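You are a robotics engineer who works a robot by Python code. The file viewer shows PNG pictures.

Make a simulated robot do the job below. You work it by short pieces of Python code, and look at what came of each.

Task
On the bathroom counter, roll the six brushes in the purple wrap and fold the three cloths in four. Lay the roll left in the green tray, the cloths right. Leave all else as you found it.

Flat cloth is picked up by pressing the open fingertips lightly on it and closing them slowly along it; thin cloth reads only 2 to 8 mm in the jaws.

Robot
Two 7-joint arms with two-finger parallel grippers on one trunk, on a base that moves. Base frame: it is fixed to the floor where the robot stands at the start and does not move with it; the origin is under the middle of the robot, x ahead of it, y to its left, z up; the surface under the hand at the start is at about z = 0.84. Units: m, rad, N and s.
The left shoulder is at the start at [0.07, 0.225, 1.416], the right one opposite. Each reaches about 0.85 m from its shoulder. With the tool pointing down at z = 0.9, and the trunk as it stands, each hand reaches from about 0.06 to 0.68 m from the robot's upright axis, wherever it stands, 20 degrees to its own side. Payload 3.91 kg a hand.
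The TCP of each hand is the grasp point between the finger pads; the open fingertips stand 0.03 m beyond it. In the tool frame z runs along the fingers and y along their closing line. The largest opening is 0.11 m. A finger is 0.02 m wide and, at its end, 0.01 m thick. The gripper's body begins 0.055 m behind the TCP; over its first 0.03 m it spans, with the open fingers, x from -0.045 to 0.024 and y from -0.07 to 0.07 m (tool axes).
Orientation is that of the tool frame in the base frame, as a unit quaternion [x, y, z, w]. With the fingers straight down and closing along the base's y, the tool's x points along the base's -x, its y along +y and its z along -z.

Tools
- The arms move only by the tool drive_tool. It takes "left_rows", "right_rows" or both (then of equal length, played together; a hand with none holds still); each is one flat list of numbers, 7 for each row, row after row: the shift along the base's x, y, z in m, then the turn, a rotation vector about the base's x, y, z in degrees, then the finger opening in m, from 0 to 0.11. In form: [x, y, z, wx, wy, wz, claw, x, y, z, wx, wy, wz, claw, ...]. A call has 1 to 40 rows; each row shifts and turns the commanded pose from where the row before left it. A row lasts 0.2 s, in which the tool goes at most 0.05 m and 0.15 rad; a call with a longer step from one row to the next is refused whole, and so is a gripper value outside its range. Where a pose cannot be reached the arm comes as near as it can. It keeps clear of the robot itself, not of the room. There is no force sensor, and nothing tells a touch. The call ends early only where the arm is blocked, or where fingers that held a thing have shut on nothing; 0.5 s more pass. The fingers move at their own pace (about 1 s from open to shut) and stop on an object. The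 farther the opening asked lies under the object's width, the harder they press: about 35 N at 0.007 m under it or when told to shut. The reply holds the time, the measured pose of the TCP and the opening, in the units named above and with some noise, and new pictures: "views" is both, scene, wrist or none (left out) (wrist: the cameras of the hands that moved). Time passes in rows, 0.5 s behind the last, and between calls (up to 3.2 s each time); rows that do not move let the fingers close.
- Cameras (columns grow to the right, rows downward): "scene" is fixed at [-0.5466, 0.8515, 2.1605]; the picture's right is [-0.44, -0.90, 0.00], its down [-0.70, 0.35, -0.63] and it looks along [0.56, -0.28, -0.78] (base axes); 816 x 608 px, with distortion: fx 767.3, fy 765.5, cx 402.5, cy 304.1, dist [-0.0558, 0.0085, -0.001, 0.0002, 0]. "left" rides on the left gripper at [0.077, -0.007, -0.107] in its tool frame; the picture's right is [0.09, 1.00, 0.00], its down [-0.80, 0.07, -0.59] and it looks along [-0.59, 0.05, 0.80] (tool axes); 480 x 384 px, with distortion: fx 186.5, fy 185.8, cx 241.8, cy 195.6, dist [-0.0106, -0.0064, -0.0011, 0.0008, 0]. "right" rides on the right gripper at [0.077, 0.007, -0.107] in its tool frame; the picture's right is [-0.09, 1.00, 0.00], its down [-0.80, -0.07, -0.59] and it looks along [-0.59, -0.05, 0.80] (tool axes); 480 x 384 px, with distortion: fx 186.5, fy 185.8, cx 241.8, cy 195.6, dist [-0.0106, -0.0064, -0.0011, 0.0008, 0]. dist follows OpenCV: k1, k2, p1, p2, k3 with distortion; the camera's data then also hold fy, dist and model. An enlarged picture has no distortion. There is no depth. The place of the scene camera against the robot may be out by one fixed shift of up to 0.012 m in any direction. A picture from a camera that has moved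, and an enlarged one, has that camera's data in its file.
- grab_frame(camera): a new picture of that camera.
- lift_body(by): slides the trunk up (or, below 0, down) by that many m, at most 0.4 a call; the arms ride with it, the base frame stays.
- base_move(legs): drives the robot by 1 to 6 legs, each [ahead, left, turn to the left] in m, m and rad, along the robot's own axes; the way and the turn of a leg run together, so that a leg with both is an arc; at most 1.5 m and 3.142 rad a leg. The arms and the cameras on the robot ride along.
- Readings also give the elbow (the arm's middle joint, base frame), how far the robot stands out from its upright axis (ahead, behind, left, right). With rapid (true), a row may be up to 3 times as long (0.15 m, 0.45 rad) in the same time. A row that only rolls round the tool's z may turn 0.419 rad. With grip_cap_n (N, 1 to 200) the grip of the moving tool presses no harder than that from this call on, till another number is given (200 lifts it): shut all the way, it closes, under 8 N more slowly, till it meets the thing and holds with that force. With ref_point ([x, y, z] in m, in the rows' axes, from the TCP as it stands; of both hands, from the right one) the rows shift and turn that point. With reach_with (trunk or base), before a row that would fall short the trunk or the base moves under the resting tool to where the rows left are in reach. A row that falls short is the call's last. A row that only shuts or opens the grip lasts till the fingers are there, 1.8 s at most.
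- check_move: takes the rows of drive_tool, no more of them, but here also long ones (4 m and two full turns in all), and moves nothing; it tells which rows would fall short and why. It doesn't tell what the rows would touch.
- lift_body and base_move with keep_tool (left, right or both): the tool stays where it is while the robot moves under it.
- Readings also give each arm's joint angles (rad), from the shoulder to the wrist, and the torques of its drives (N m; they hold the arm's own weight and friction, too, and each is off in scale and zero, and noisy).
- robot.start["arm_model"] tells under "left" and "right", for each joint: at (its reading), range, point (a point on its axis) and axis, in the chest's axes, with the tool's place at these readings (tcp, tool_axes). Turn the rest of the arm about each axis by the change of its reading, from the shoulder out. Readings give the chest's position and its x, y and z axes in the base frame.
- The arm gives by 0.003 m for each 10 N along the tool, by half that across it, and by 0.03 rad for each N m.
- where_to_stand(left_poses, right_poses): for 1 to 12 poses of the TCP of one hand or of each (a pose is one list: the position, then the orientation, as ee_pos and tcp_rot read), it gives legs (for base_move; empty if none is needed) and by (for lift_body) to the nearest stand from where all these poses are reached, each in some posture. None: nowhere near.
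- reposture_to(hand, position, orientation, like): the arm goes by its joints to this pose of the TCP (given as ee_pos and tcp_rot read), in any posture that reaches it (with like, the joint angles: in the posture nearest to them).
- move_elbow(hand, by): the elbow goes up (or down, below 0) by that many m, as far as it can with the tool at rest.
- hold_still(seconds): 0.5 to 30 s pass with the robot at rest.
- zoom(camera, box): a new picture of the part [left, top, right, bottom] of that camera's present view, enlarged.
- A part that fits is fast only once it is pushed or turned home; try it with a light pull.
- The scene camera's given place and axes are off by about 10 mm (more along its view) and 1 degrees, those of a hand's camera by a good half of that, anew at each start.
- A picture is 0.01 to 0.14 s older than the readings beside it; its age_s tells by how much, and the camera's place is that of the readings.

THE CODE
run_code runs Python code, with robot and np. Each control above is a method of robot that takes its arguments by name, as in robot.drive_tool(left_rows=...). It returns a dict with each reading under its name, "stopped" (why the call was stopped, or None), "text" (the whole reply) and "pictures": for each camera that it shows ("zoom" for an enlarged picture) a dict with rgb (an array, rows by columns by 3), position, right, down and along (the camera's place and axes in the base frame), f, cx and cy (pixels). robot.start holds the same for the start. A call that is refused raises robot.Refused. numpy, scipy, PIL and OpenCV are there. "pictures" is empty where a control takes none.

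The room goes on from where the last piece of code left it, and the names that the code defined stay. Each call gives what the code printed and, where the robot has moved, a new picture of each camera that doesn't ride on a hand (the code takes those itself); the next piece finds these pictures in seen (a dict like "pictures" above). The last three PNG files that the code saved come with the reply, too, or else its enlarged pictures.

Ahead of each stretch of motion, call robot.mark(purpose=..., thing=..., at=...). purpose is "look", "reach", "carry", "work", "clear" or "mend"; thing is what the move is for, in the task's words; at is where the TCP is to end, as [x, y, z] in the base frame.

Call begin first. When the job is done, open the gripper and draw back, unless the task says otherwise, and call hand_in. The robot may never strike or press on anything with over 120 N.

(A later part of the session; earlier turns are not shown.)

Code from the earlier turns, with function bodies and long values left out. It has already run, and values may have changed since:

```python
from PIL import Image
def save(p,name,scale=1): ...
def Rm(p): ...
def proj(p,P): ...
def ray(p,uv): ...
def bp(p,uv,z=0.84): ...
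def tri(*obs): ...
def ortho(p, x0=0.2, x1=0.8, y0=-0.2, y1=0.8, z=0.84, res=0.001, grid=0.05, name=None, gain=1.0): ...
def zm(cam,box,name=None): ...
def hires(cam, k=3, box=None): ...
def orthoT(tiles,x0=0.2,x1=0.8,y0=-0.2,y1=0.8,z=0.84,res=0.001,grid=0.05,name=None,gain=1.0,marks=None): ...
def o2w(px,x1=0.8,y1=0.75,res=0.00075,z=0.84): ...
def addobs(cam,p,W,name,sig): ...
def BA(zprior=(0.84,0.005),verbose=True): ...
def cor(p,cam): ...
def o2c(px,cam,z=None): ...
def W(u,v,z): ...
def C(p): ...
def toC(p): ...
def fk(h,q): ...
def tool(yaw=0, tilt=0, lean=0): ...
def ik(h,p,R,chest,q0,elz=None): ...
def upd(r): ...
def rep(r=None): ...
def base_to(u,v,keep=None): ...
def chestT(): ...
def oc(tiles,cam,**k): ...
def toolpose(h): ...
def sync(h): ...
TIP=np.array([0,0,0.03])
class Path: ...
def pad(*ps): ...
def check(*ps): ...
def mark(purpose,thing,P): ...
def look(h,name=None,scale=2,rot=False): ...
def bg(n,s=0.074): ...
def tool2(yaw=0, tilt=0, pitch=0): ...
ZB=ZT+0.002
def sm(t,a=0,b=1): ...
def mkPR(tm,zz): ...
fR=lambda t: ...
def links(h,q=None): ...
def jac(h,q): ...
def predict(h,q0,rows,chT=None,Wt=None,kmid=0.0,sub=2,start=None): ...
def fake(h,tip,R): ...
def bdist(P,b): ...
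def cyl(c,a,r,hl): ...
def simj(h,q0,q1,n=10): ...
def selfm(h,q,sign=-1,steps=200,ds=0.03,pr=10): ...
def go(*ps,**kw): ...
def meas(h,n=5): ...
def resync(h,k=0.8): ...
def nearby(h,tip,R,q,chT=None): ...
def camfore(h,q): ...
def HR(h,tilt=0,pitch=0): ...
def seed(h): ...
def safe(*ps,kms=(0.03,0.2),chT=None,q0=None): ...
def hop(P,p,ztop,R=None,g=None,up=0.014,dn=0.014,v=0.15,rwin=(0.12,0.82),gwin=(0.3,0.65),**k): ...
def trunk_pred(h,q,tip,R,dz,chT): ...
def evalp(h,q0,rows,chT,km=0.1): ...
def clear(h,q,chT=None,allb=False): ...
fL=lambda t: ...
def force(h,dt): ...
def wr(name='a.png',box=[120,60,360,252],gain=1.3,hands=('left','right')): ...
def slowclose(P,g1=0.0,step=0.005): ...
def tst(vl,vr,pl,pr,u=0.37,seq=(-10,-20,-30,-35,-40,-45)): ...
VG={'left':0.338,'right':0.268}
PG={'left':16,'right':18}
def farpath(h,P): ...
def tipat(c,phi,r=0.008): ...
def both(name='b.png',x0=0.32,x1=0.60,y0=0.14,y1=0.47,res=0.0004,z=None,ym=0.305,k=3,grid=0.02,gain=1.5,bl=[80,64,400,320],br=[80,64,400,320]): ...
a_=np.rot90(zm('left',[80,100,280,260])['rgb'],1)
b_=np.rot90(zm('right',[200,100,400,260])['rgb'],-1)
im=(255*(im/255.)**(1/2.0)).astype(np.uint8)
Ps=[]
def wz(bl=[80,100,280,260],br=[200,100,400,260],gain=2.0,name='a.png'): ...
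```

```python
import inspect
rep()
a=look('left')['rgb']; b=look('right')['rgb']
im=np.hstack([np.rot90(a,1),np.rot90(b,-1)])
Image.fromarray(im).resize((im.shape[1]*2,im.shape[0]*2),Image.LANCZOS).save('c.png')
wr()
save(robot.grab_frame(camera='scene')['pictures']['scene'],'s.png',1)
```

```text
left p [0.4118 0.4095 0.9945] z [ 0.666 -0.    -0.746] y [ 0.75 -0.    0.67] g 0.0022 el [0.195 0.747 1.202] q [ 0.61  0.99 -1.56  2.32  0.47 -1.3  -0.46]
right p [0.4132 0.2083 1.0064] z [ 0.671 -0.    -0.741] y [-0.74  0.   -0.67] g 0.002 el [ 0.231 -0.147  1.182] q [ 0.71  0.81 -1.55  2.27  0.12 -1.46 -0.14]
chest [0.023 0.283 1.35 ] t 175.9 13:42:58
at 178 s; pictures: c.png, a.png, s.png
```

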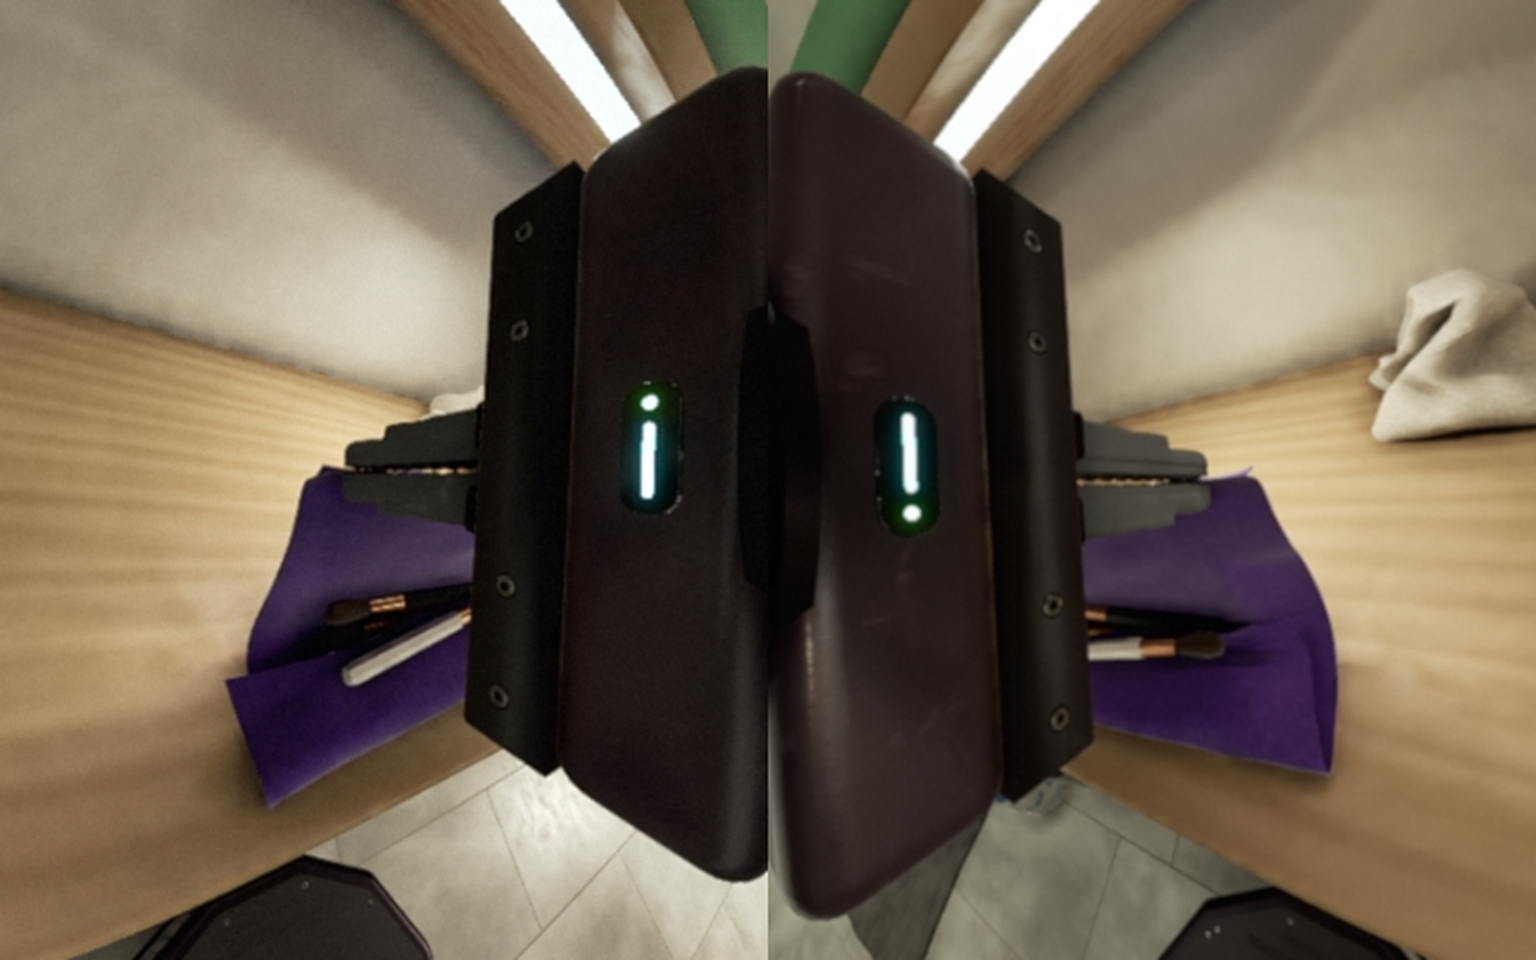

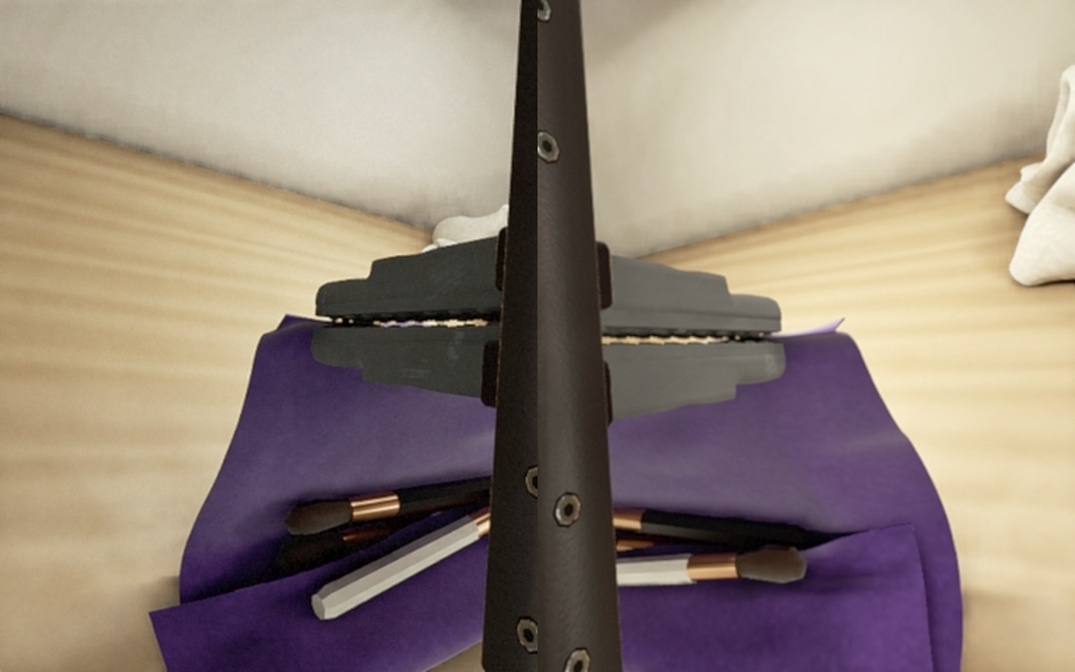

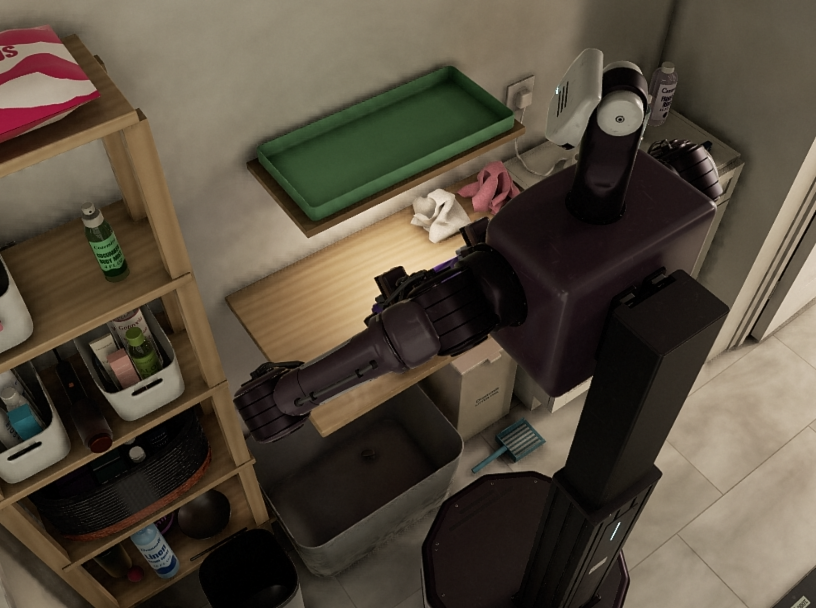

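```python
both('b.png',x0=0.30,x1=0.48,y0=0.14,y1=0.47,res=0.0003,z=ZB+0.012,bl=[160,128,320,384],br=[160,0,320,256],gain=1.8)
print(TIP)
```

```text
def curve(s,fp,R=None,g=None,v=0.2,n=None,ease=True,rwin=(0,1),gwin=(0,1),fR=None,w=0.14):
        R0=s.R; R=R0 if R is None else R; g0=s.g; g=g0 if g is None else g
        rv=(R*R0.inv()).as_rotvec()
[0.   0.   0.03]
at 178 s; pictures: b.png
```

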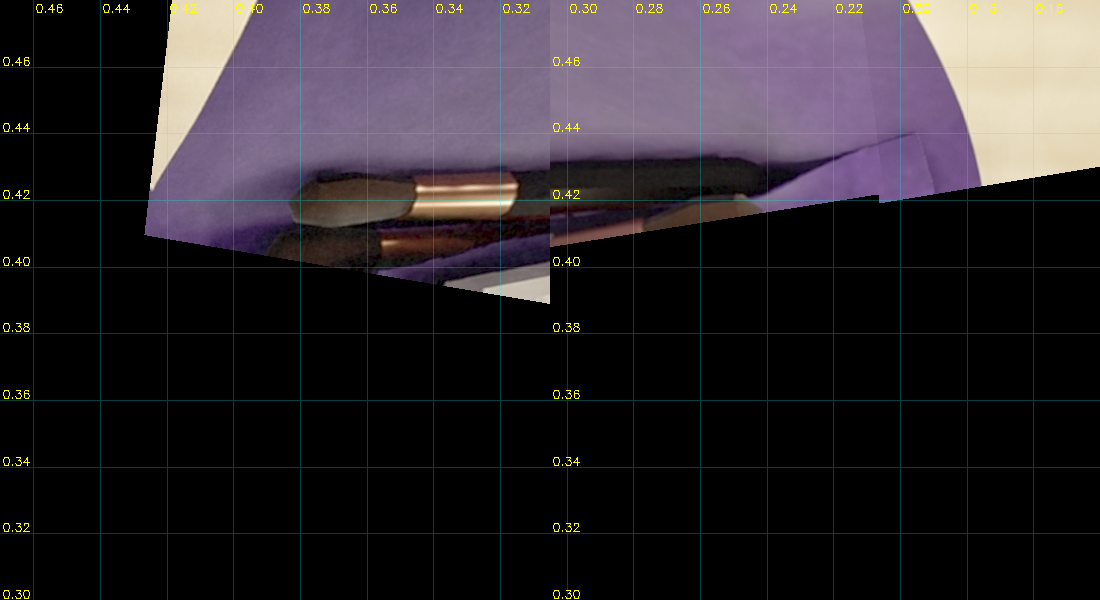

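```python
both('b.png',x0=0.30,x1=0.48,y0=0.14,y1=0.47,res=0.0003,z=ZB+0.012,bl=[0,64,320,320],br=[160,64,480,320],gain=1.8)
wz(bl=[60,90,240,234],br=[240,90,420,234],gain=2.0)
```

```text
at 178 s; pictures: b.png, a.png
```

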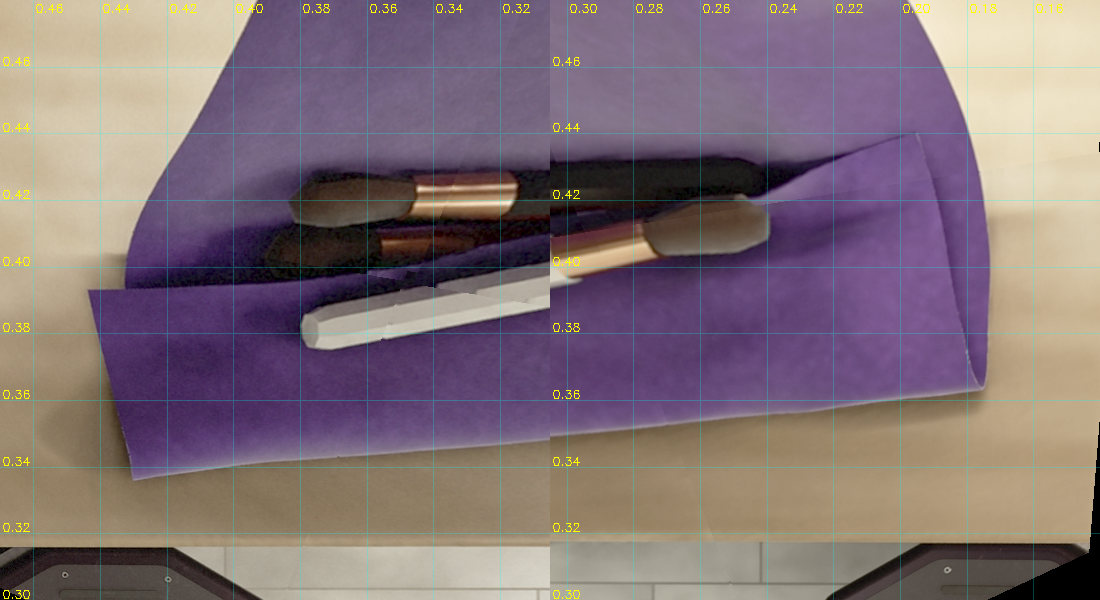

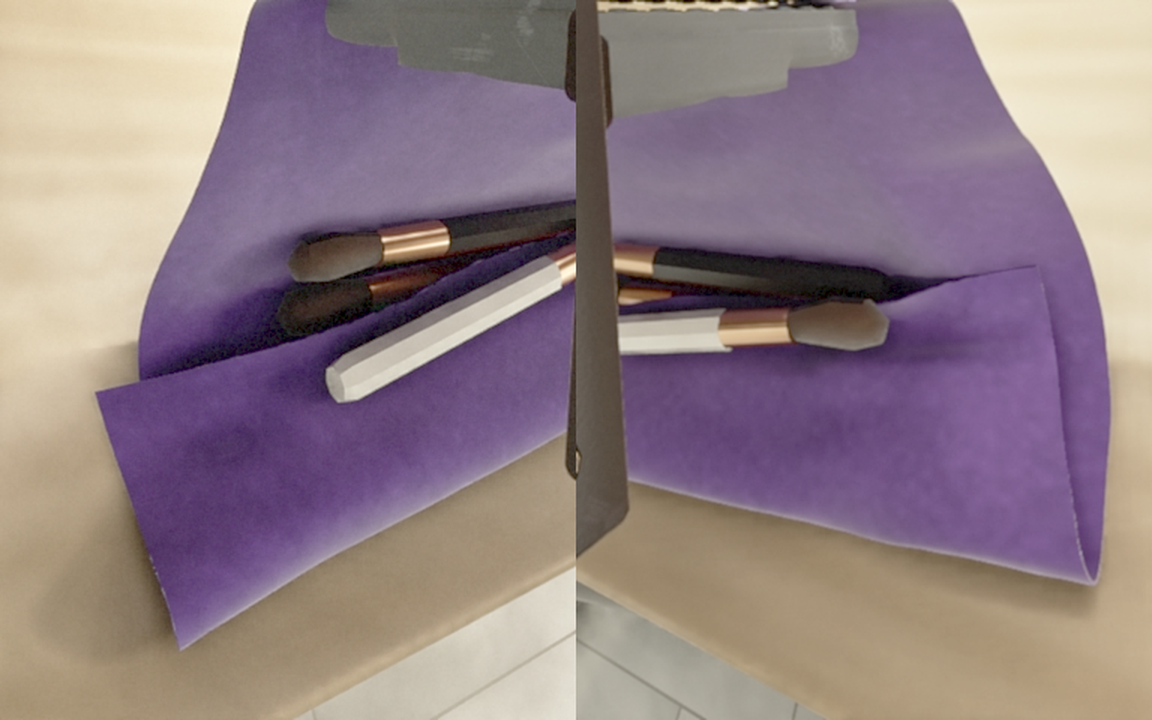

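```python
def invo(h,th):  # th: angle of the sheet from upright toward the robot, deg
    c=np.array([0.412,0.863]) if h=='left' else np.array([0.421,0.863]); r=0.008
    L0={'left':0.1095,'right':0.121}[h]; t=np.radians(th)
    tp=c+r*np.array([np.cos(t),np.sin(t)]); L=L0-r*t
    return tp+L*np.array([-np.sin(t),np.cos(t)])
for h in ('left','right'):
    print(h,np.round(Path(h).p,4),[ (a,np.round(invo(h,a),3).tolist()) for a in (-6,0,30,50,70,90,100)])
Ps=[]
for h in ('left','right'):
    P=Path(h); v0=P.p[1]; p0=P.p.copy(); d0=p0[[0,2]]-invo(h,-4)
    def f(t,h=h,v0=v0,d0=d0):
        x=invo(h,-4+t*96)+d0*(1-t); return np.array([x[0],v0,x[1]])
    P.curve(f,HR(h,42,0),n=16,v=0.08); Ps.append(P)
check(*Ps); safe(*Ps)
```

```text
left [0.432 0.41  0.973] [(-6, [0.431, 0.972]), (0, [0.42, 0.972]), (30, [0.366, 0.958]), (50, [0.339, 0.935]), (70, [0.321, 0.905]), (90, [0.315, 0.871]), (100, [0.317, 0.854])]
right [0.432 0.208 0.985] [(-6, [0.442, 0.983]), (0, [0.429, 0.984]), (30, [0.37, 0.968]), (50, [0.339, 0.942]), (70, [0.319, 0.909]), (90, [0.313, 0.871]), (100, [0.314, 0.852])]
16 rows: every row is in reach
left 16 rows err 0.000  cam 0.064 j6 -1.52..-1.29 |j5| 0.82 end [ 1.28  0.39 -2.53  2.17 -0.57 -1.51  1.43]
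left 16 rows err 0.000  cam 0.066 j6 -1.53..-1.29 |j5| 0.86 end [ 1.21  0.41 -2.43  2.15 -0.86 -1.52  1.63]
right 16 rows err 0.000  cam 0.054 j6 -1.60..-1.47 |j5| 0.11 end [ 1.13  0.39 -2.41  2.11 -0.11 -1.56  0.86]
right 16 rows err 0.000  cam 0.055 j6 -1.61..-1.47 |j5| 0.38 end [ 1.1   0.41 -2.33  2.11 -0.35 -1.57  1.02]
at 178 s; pictures: scene
```

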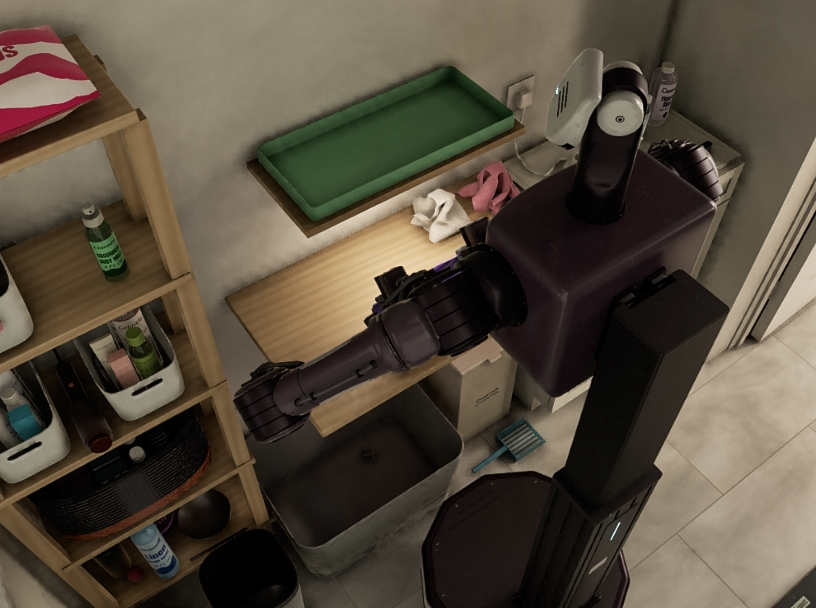

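```python
def arcP(h,th0,th1,tilt,pitch=0,n=10):
    P=Path(h); v0=P.p[1]; p0=P.p.copy(); d0=p0[[0,2]]-invo(h,th0)
    def f(t):
        x=invo(h,th0+t*(th1-th0))+d0*(1-t); return np.array([x[0],v0,x[1]])
    return P.curve(f,HR(h,tilt,pitch),n=n,v=0.08)
for tl in (20,28,35,50):
    print('tilt',tl); safe(arcP('left',-4,95,tl,n=16),arcP('right',-4,95,tl,n=16),kms=(0.1,))
```

```text
tilt 20
left 16 rows err 0.000  cam 0.068 j6 -1.35..-1.27 |j5| 0.42 end [-0.17  0.85 -0.89  2.22 -0.1  -1.27 -0.33]
right 16 rows err 0.000  cam 0.057 j6 -1.54..-1.39 |j5| 0.10 end [ 0.1   0.72 -1.19  2.14 -0.08 -1.39 -0.21]
tilt 28
left 16 rows err 0.000  cam 0.067 j6 -1.36..-1.25 |j5| 0.46 end [ 0.8   0.94 -2.02  2.23  0.19 -1.25  0.09]
right 16 rows err 0.000  cam 0.057 j6 -1.54..-1.38 |j5| 0.15 end [ 0.69  0.74 -1.82  2.15 -0.15 -1.38  0.33]
tilt 35
left 16 rows err 0.000  cam 0.065 j6 -1.41..-1.29 |j5| 0.58 end [ 1.31  0.53 -2.5   2.2  -0.34 -1.35  1.11]
right 16 rows err 0.000  cam 0.056 j6 -1.56..-1.45 |j5| 0.22 end [ 1.01  0.56 -2.19  2.13 -0.21 -1.45  0.72]
tilt 50
left 16 rows err 0.000  cam 0.066 j6 -1.70..-1.29 |j5| 0.83 end [ 1.15  0.33 -2.5   2.08 -0.78 -1.7   1.65]
right 16 rows err 0.000  cam 0.053 j6 -1.71..-1.47 |j5| 0.28 end [ 1.12  0.24 -2.48  2.03 -0.28 -1.69  1.15]
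at 178 s; pictures: none, as the robot has not moved
```

```python
Ps=[arcP(h,-4,52,33,n=10) for h in ('left','right')]
safe(*Ps,kms=(0.1,))
mark('work','purple wrap',Ps[0]); r=go(*Ps)
wr(box=[60,40,420,328],gain=1.7)
```

```text
left 10 rows err 0.000  cam 0.067 j6 -1.36..-1.29 |j5| 0.44 end [ 0.95  1.   -2.09  2.4   0.29 -1.35 -0.01]
right 10 rows err 0.000  cam 0.057 j6 -1.54..-1.47 |j5| 0.10 end [ 0.65  0.8  -1.67  2.33 -0.09 -1.52  0.15]
["left joints allow a turn about the tool's z of: [4.363, -4.014]", "right joints allow a turn about the tool's z of: [3.665, -3.84]"]
left tip [0.3364 0.4088 0.9311] err mm [-0.  -1.3 -1.2] deg [ 0.2 -0.2 -0. ] g 0.0022 el [0.25 0.74 1.24] q [ 1.02  0.92 -2.22  2.39  0.55 -1.38 -0.16]
right tip [0.337  0.2079 0.9385] err mm [ 0.8 -0.2 -0.8] deg [ 0.3  0.1 -0.3] g 0.002 el [ 0.23 -0.15  1.18] q [ 0.73  0.81 -1.78  2.34  0.07 -1.51  0.08]
rows 10 chest z 1.35 clock 180.9 wall 22s 13:46
left clear 0.151 ('body', 'counter')
right clear 0.158 ('body', 'counter')
at 181 s; pictures: scene, a.png
```

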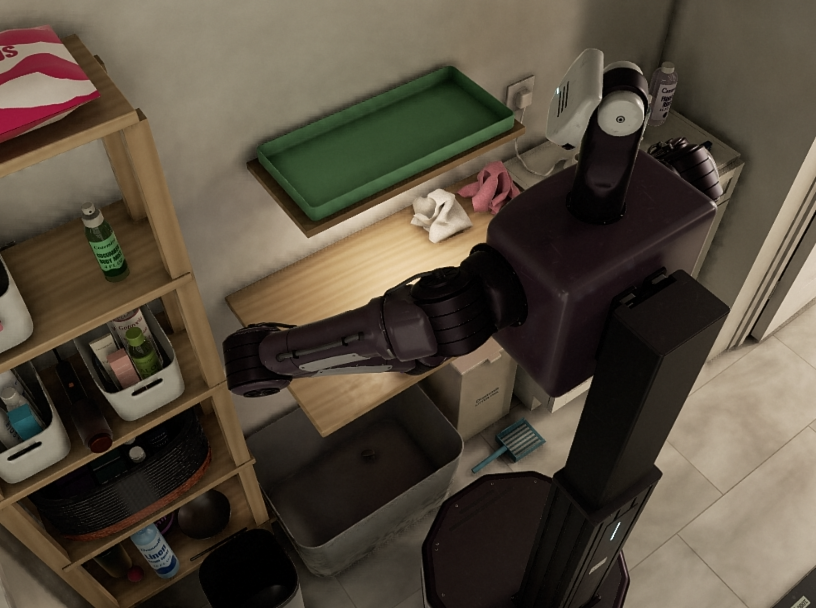

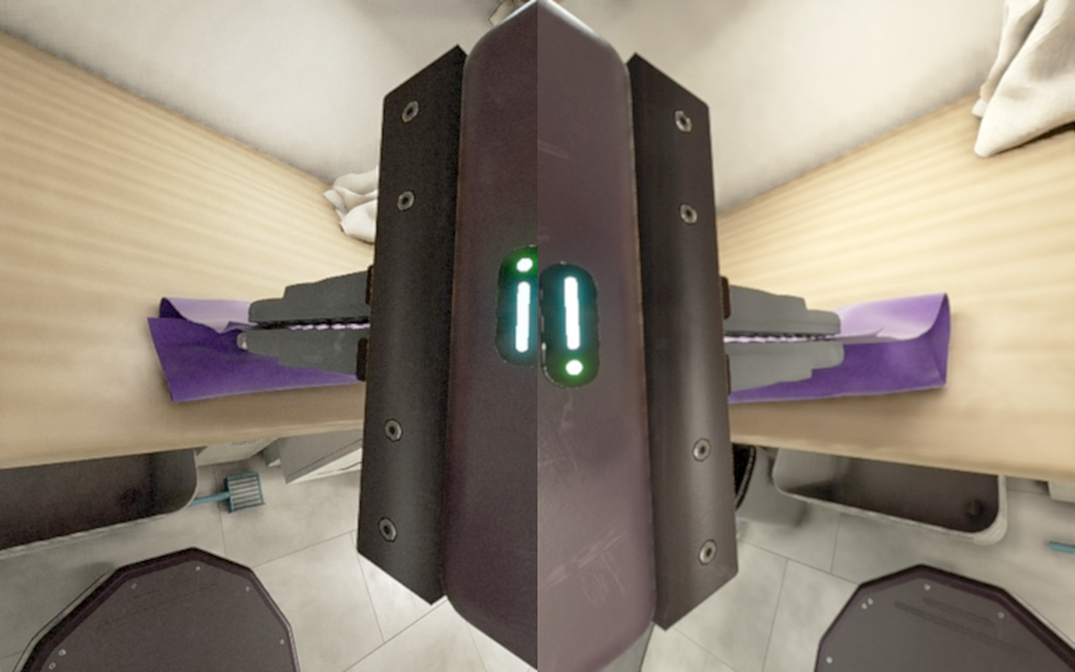

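```python
wz(bl=[160,100,280,196],br=[200,100,320,196],gain=2.0)
both('b.png',x0=0.30,x1=0.48,y0=0.14,y1=0.47,res=0.0003,z=ZB+0.012,bl=[160,64,320,320],br=[160,64,320,320],gain=1.8)
```

```text
at 181 s; pictures: a.png, b.png
```

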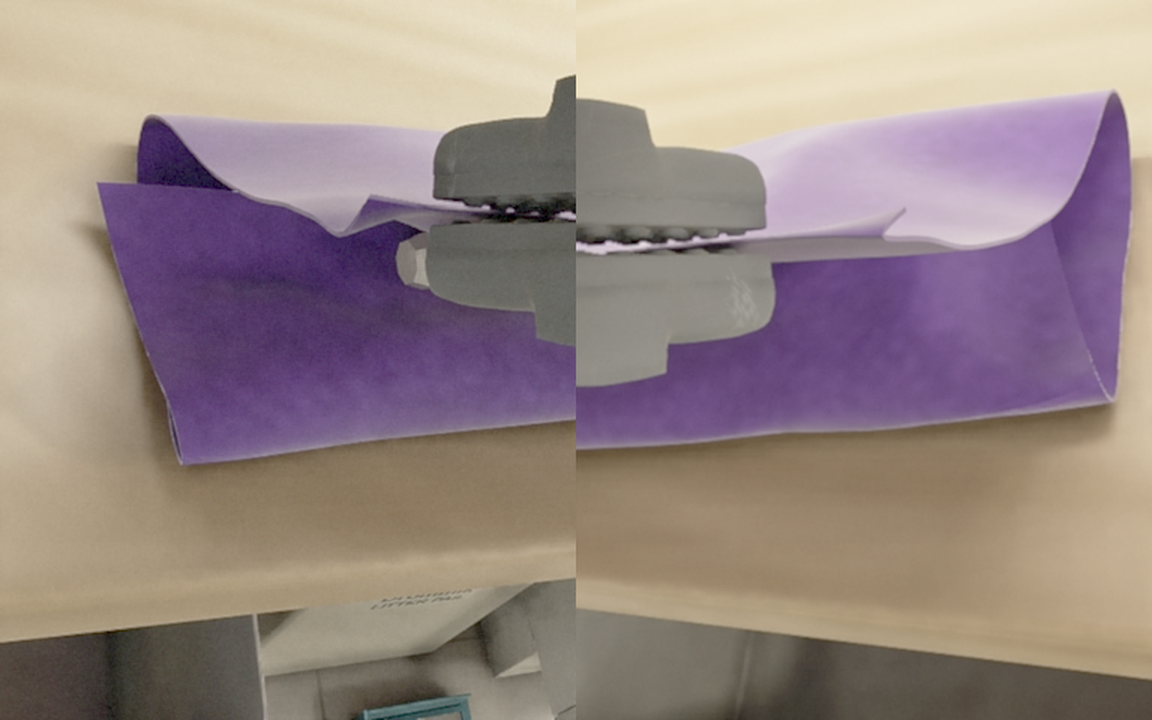

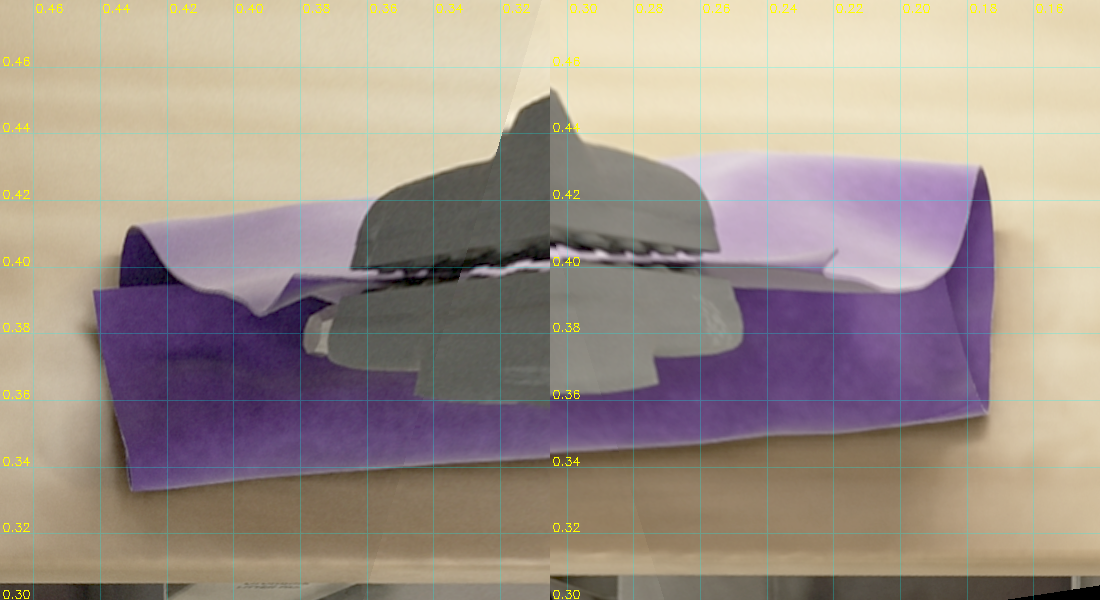

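```python
Ps=[]
for h in ('left','right'):
    P=Path(h); v0=P.p[1]; p0=P.p.copy(); d0=p0[[0,2]]-invo(h,52); e=np.array([-0.002 if h=='left' else -0.004,0])
    def f(t,h=h,v0=v0,d0=d0,e=e):
        x=invo(h,52+t*45)+d0*(1-t)+e*t; return np.array([x[0],v0,x[1]])
    P.curve(f,HR(h,29,0),n=8,v=0.08); Ps.append(P); print(P.p)
safe(*Ps,kms=(0.1,))
mark('work','purple wrap',Ps[0]); r=go(*Ps)
wr(box=[120,40,360,232],gain=1.7)
both('b.png',x0=0.28,x1=0.48,y0=0.14,y1=0.47,res=0.0003,z=ZB+0.012,bl=[80,0,400,256],br=[80,0,400,256],gain=1.8)
```

```text
[0.31378404 0.41       0.85924624]
[0.30936976 0.208      0.85784475]
left 8 rows err 0.000  cam 0.068 j6 -1.35..-1.25 |j5| 0.51 end [ 0.83  0.91 -2.12  2.21  0.37 -1.25 -0.02]
right 8 rows err 0.000  cam 0.059 j6 -1.52..-1.39 |j5| 0.05 end [ 0.76  0.71 -1.94  2.14 -0.04 -1.39  0.32]
["left joints allow a turn about the tool's z of: [5.061, -5.061]", "right joints allow a turn about the tool's z of: [5.061, -5.411]"]
left tip [0.3132 0.4089 0.8589] err mm [-0.7 -1.3 -0.4] deg [ 0.4 -0.1  0.1] g 0.0022 el [0.23 0.73 1.2 ] q [ 0.78  0.88 -2.11  2.2   0.54 -1.26 -0.18]
right tip [0.3098 0.2081 0.8573] err mm [ 0.4  0.1 -0.6] deg [ 0.   0.  -0.2] g 0.002 el [ 0.25 -0.13  1.18] q [ 0.78  0.71 -1.99  2.14  0.05 -1.39  0.26]
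rows 8 chest z 1.3499 clock 183.2 wall 20s 13:46
left clear 0.104 ('body', 'counter')
right clear 0.105 ('body', 'counter')
at 184 s; pictures: scene, a.png, b.png
```

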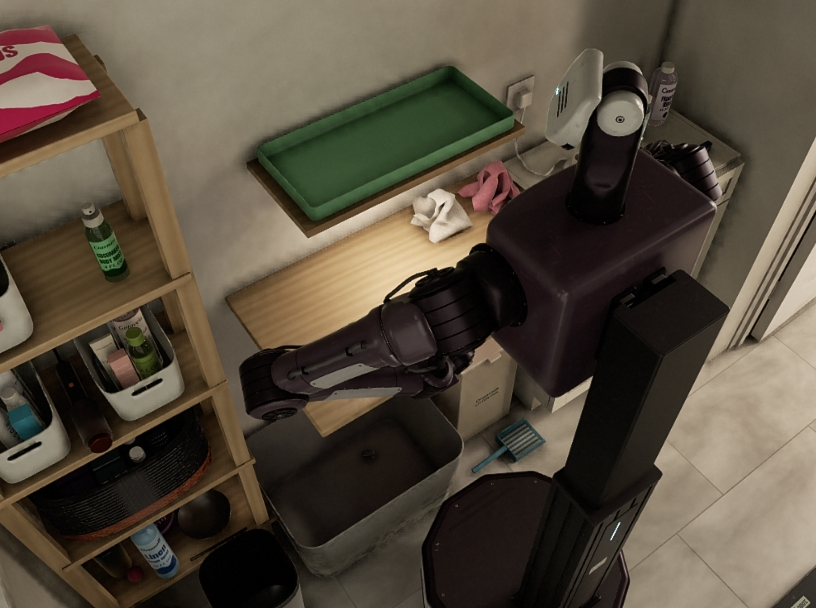

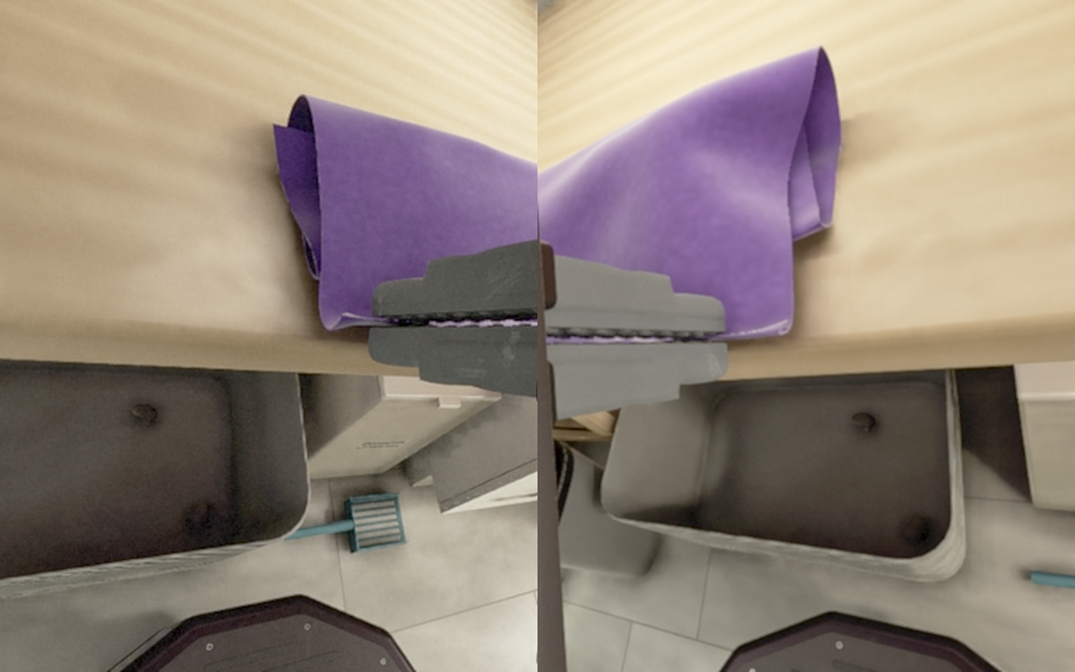

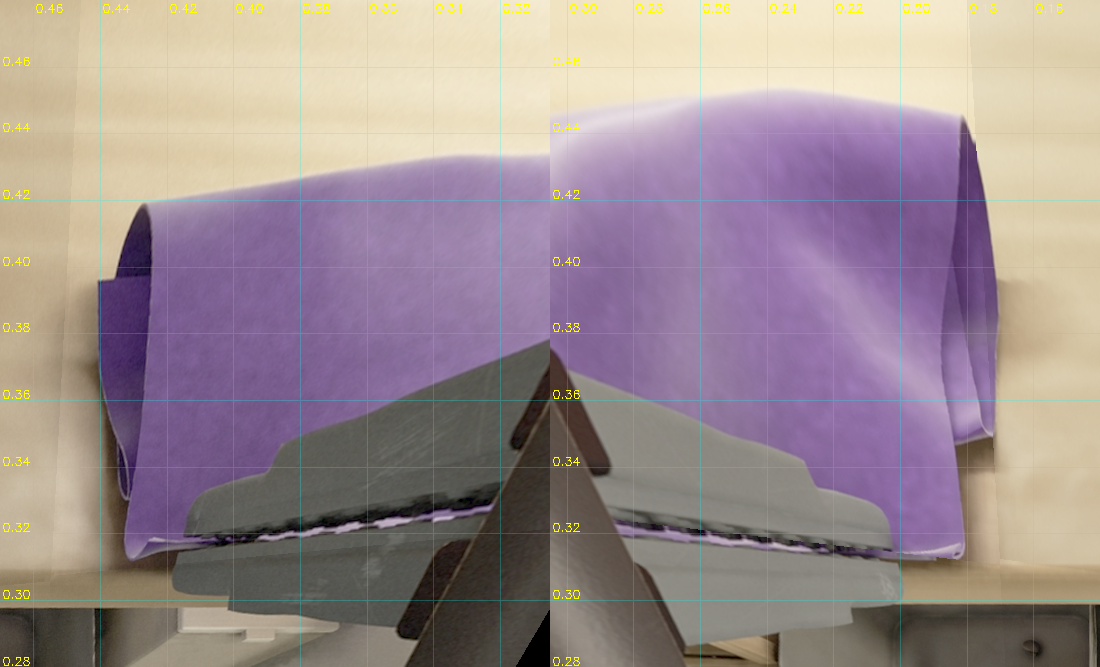

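```python
Ps=[Path('left').by([-0.019,0,-0.009],n=4,v=0.04),Path('right').by([-0.021,0,-0.009],n=4,v=0.04)]
safe(*Ps,kms=(0.1,))
mark('work','purple wrap',Ps[0]); r=go(*Ps)
wr(box=[120,40,360,232],gain=1.7)
both('b.png',x0=0.28,x1=0.48,y0=0.14,y1=0.47,res=0.0003,z=ZB+0.012,bl=[80,0,400,256],br=[80,0,400,256],gain=1.8)
```

```text
left 4 rows err 0.000  cam 0.072 j6 -1.25..-1.24 |j5| 0.69 end [ 0.83  0.84 -2.25  2.19  0.69 -1.25 -0.21]
right 5 rows err 0.000  cam 0.065 j6 -1.41..-1.39 |j5| 0.07 end [ 0.84  0.65 -2.11  2.13  0.07 -1.41  0.35]
["left joints allow a turn about the tool's z of: [5.061, -4.887]", "right joints allow a turn about the tool's z of: [5.061, -5.411]"]
left tip [0.2951 0.4095 0.8499] err mm [ 0.3 -0.6 -0.4] deg [ 0.4 -0.1  0.1] g 0.0022 el [0.25 0.71 1.2 ] q [ 0.88  0.79 -2.32  2.18  0.71 -1.28 -0.18]
right tip [0.2893 0.2084 0.8484] err mm [ 0.9  0.4 -0.5] deg [ 0.   0.  -0.2] g 0.002 el [ 0.27 -0.11  1.18] q [ 0.86  0.65 -2.14  2.14  0.1  -1.41  0.34]
rows 5 chest z 1.3499 clock 185.0 wall 13s 13:48
left clear 0.106 ('body', 'counter')
right clear 0.108 ('body', 'counter')
at 185 s; pictures: scene, a.png, b.png
```

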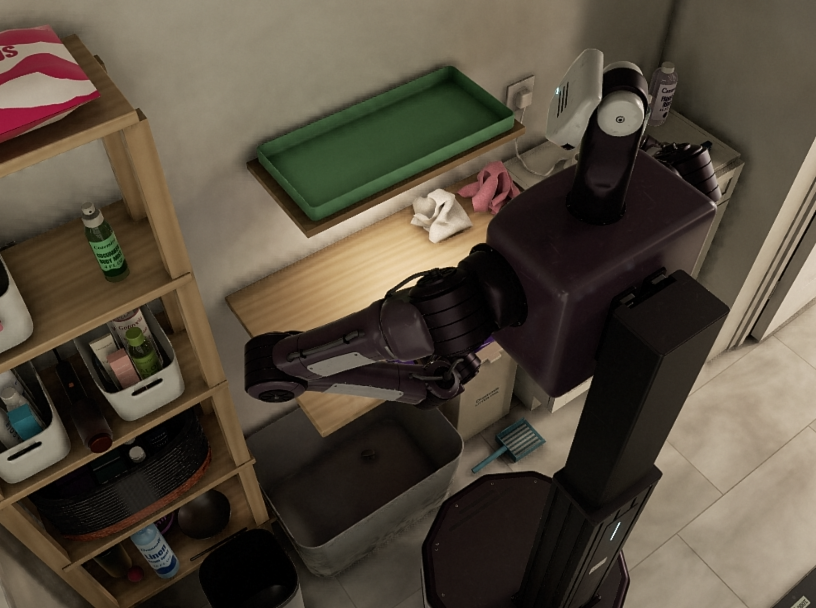

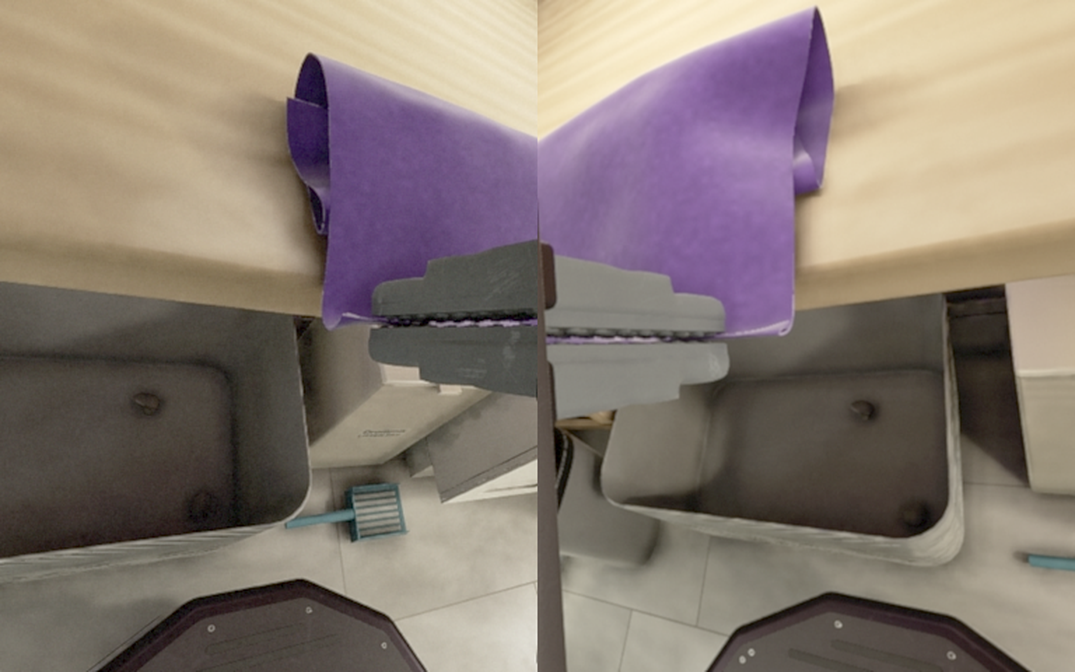

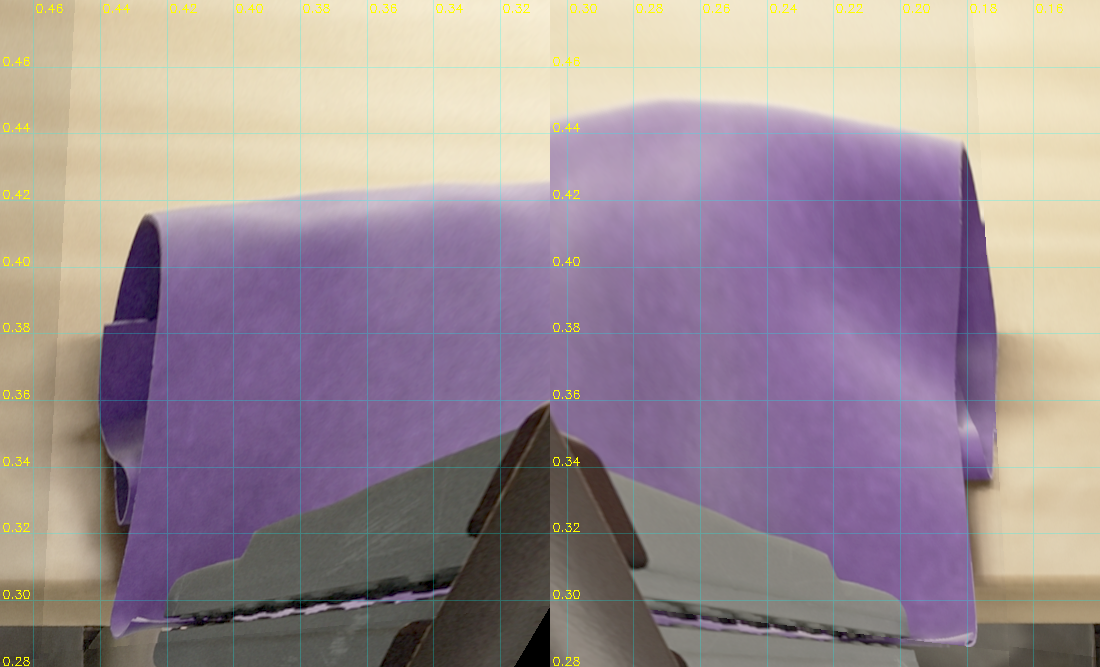

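```python
print(VG,PG)
Ps=[]
for h,u in (('left',0.370),('right',0.375)):
    P=Path(h); P.grip(0.024); a=P.p-0.035*P.R.apply([0,0,1]); e=np.array([u,VG[h],0.905])
    P.bez([a,a+[0.01,0,0.035],e+[-0.02,0,0.015],e],HR(h,0,PG[h]),0.11,n=10,v=0.15,rwin=(0.15,1),gwin=(0.3,0.9)); Ps.append(P)
check(*Ps); safe(*Ps)
```

```text
{'left': 0.338, 'right': 0.268} {'left': 16, 'right': 18}
11 rows: every row is in reach
left 11 rows err 0.000  cam 0.054 j6 -1.74..-1.24 |j5| 1.40 end [-0.33 -0.37 -0.04  2.04 -0.48 -1.74 -1.16]
left 11 rows err 0.000  cam 0.052 j6 -1.73..-1.24 |j5| 1.33 end [-0.33 -0.28 -0.15  2.05 -0.17 -1.73 -1.34]
right 11 rows err 0.000  cam 0.062 j6 -1.70..-1.37 |j5| 0.38 end [-0.29 -0.32 -0.19  1.97 -0.37 -1.7  -1.11]
right 11 rows err 0.000  cam 0.061 j6 -1.70..-1.37 |j5| 0.41 end [-0.3  -0.31 -0.2   1.97 -0.34 -1.7  -1.13]
at 185 s; pictures: scene
```

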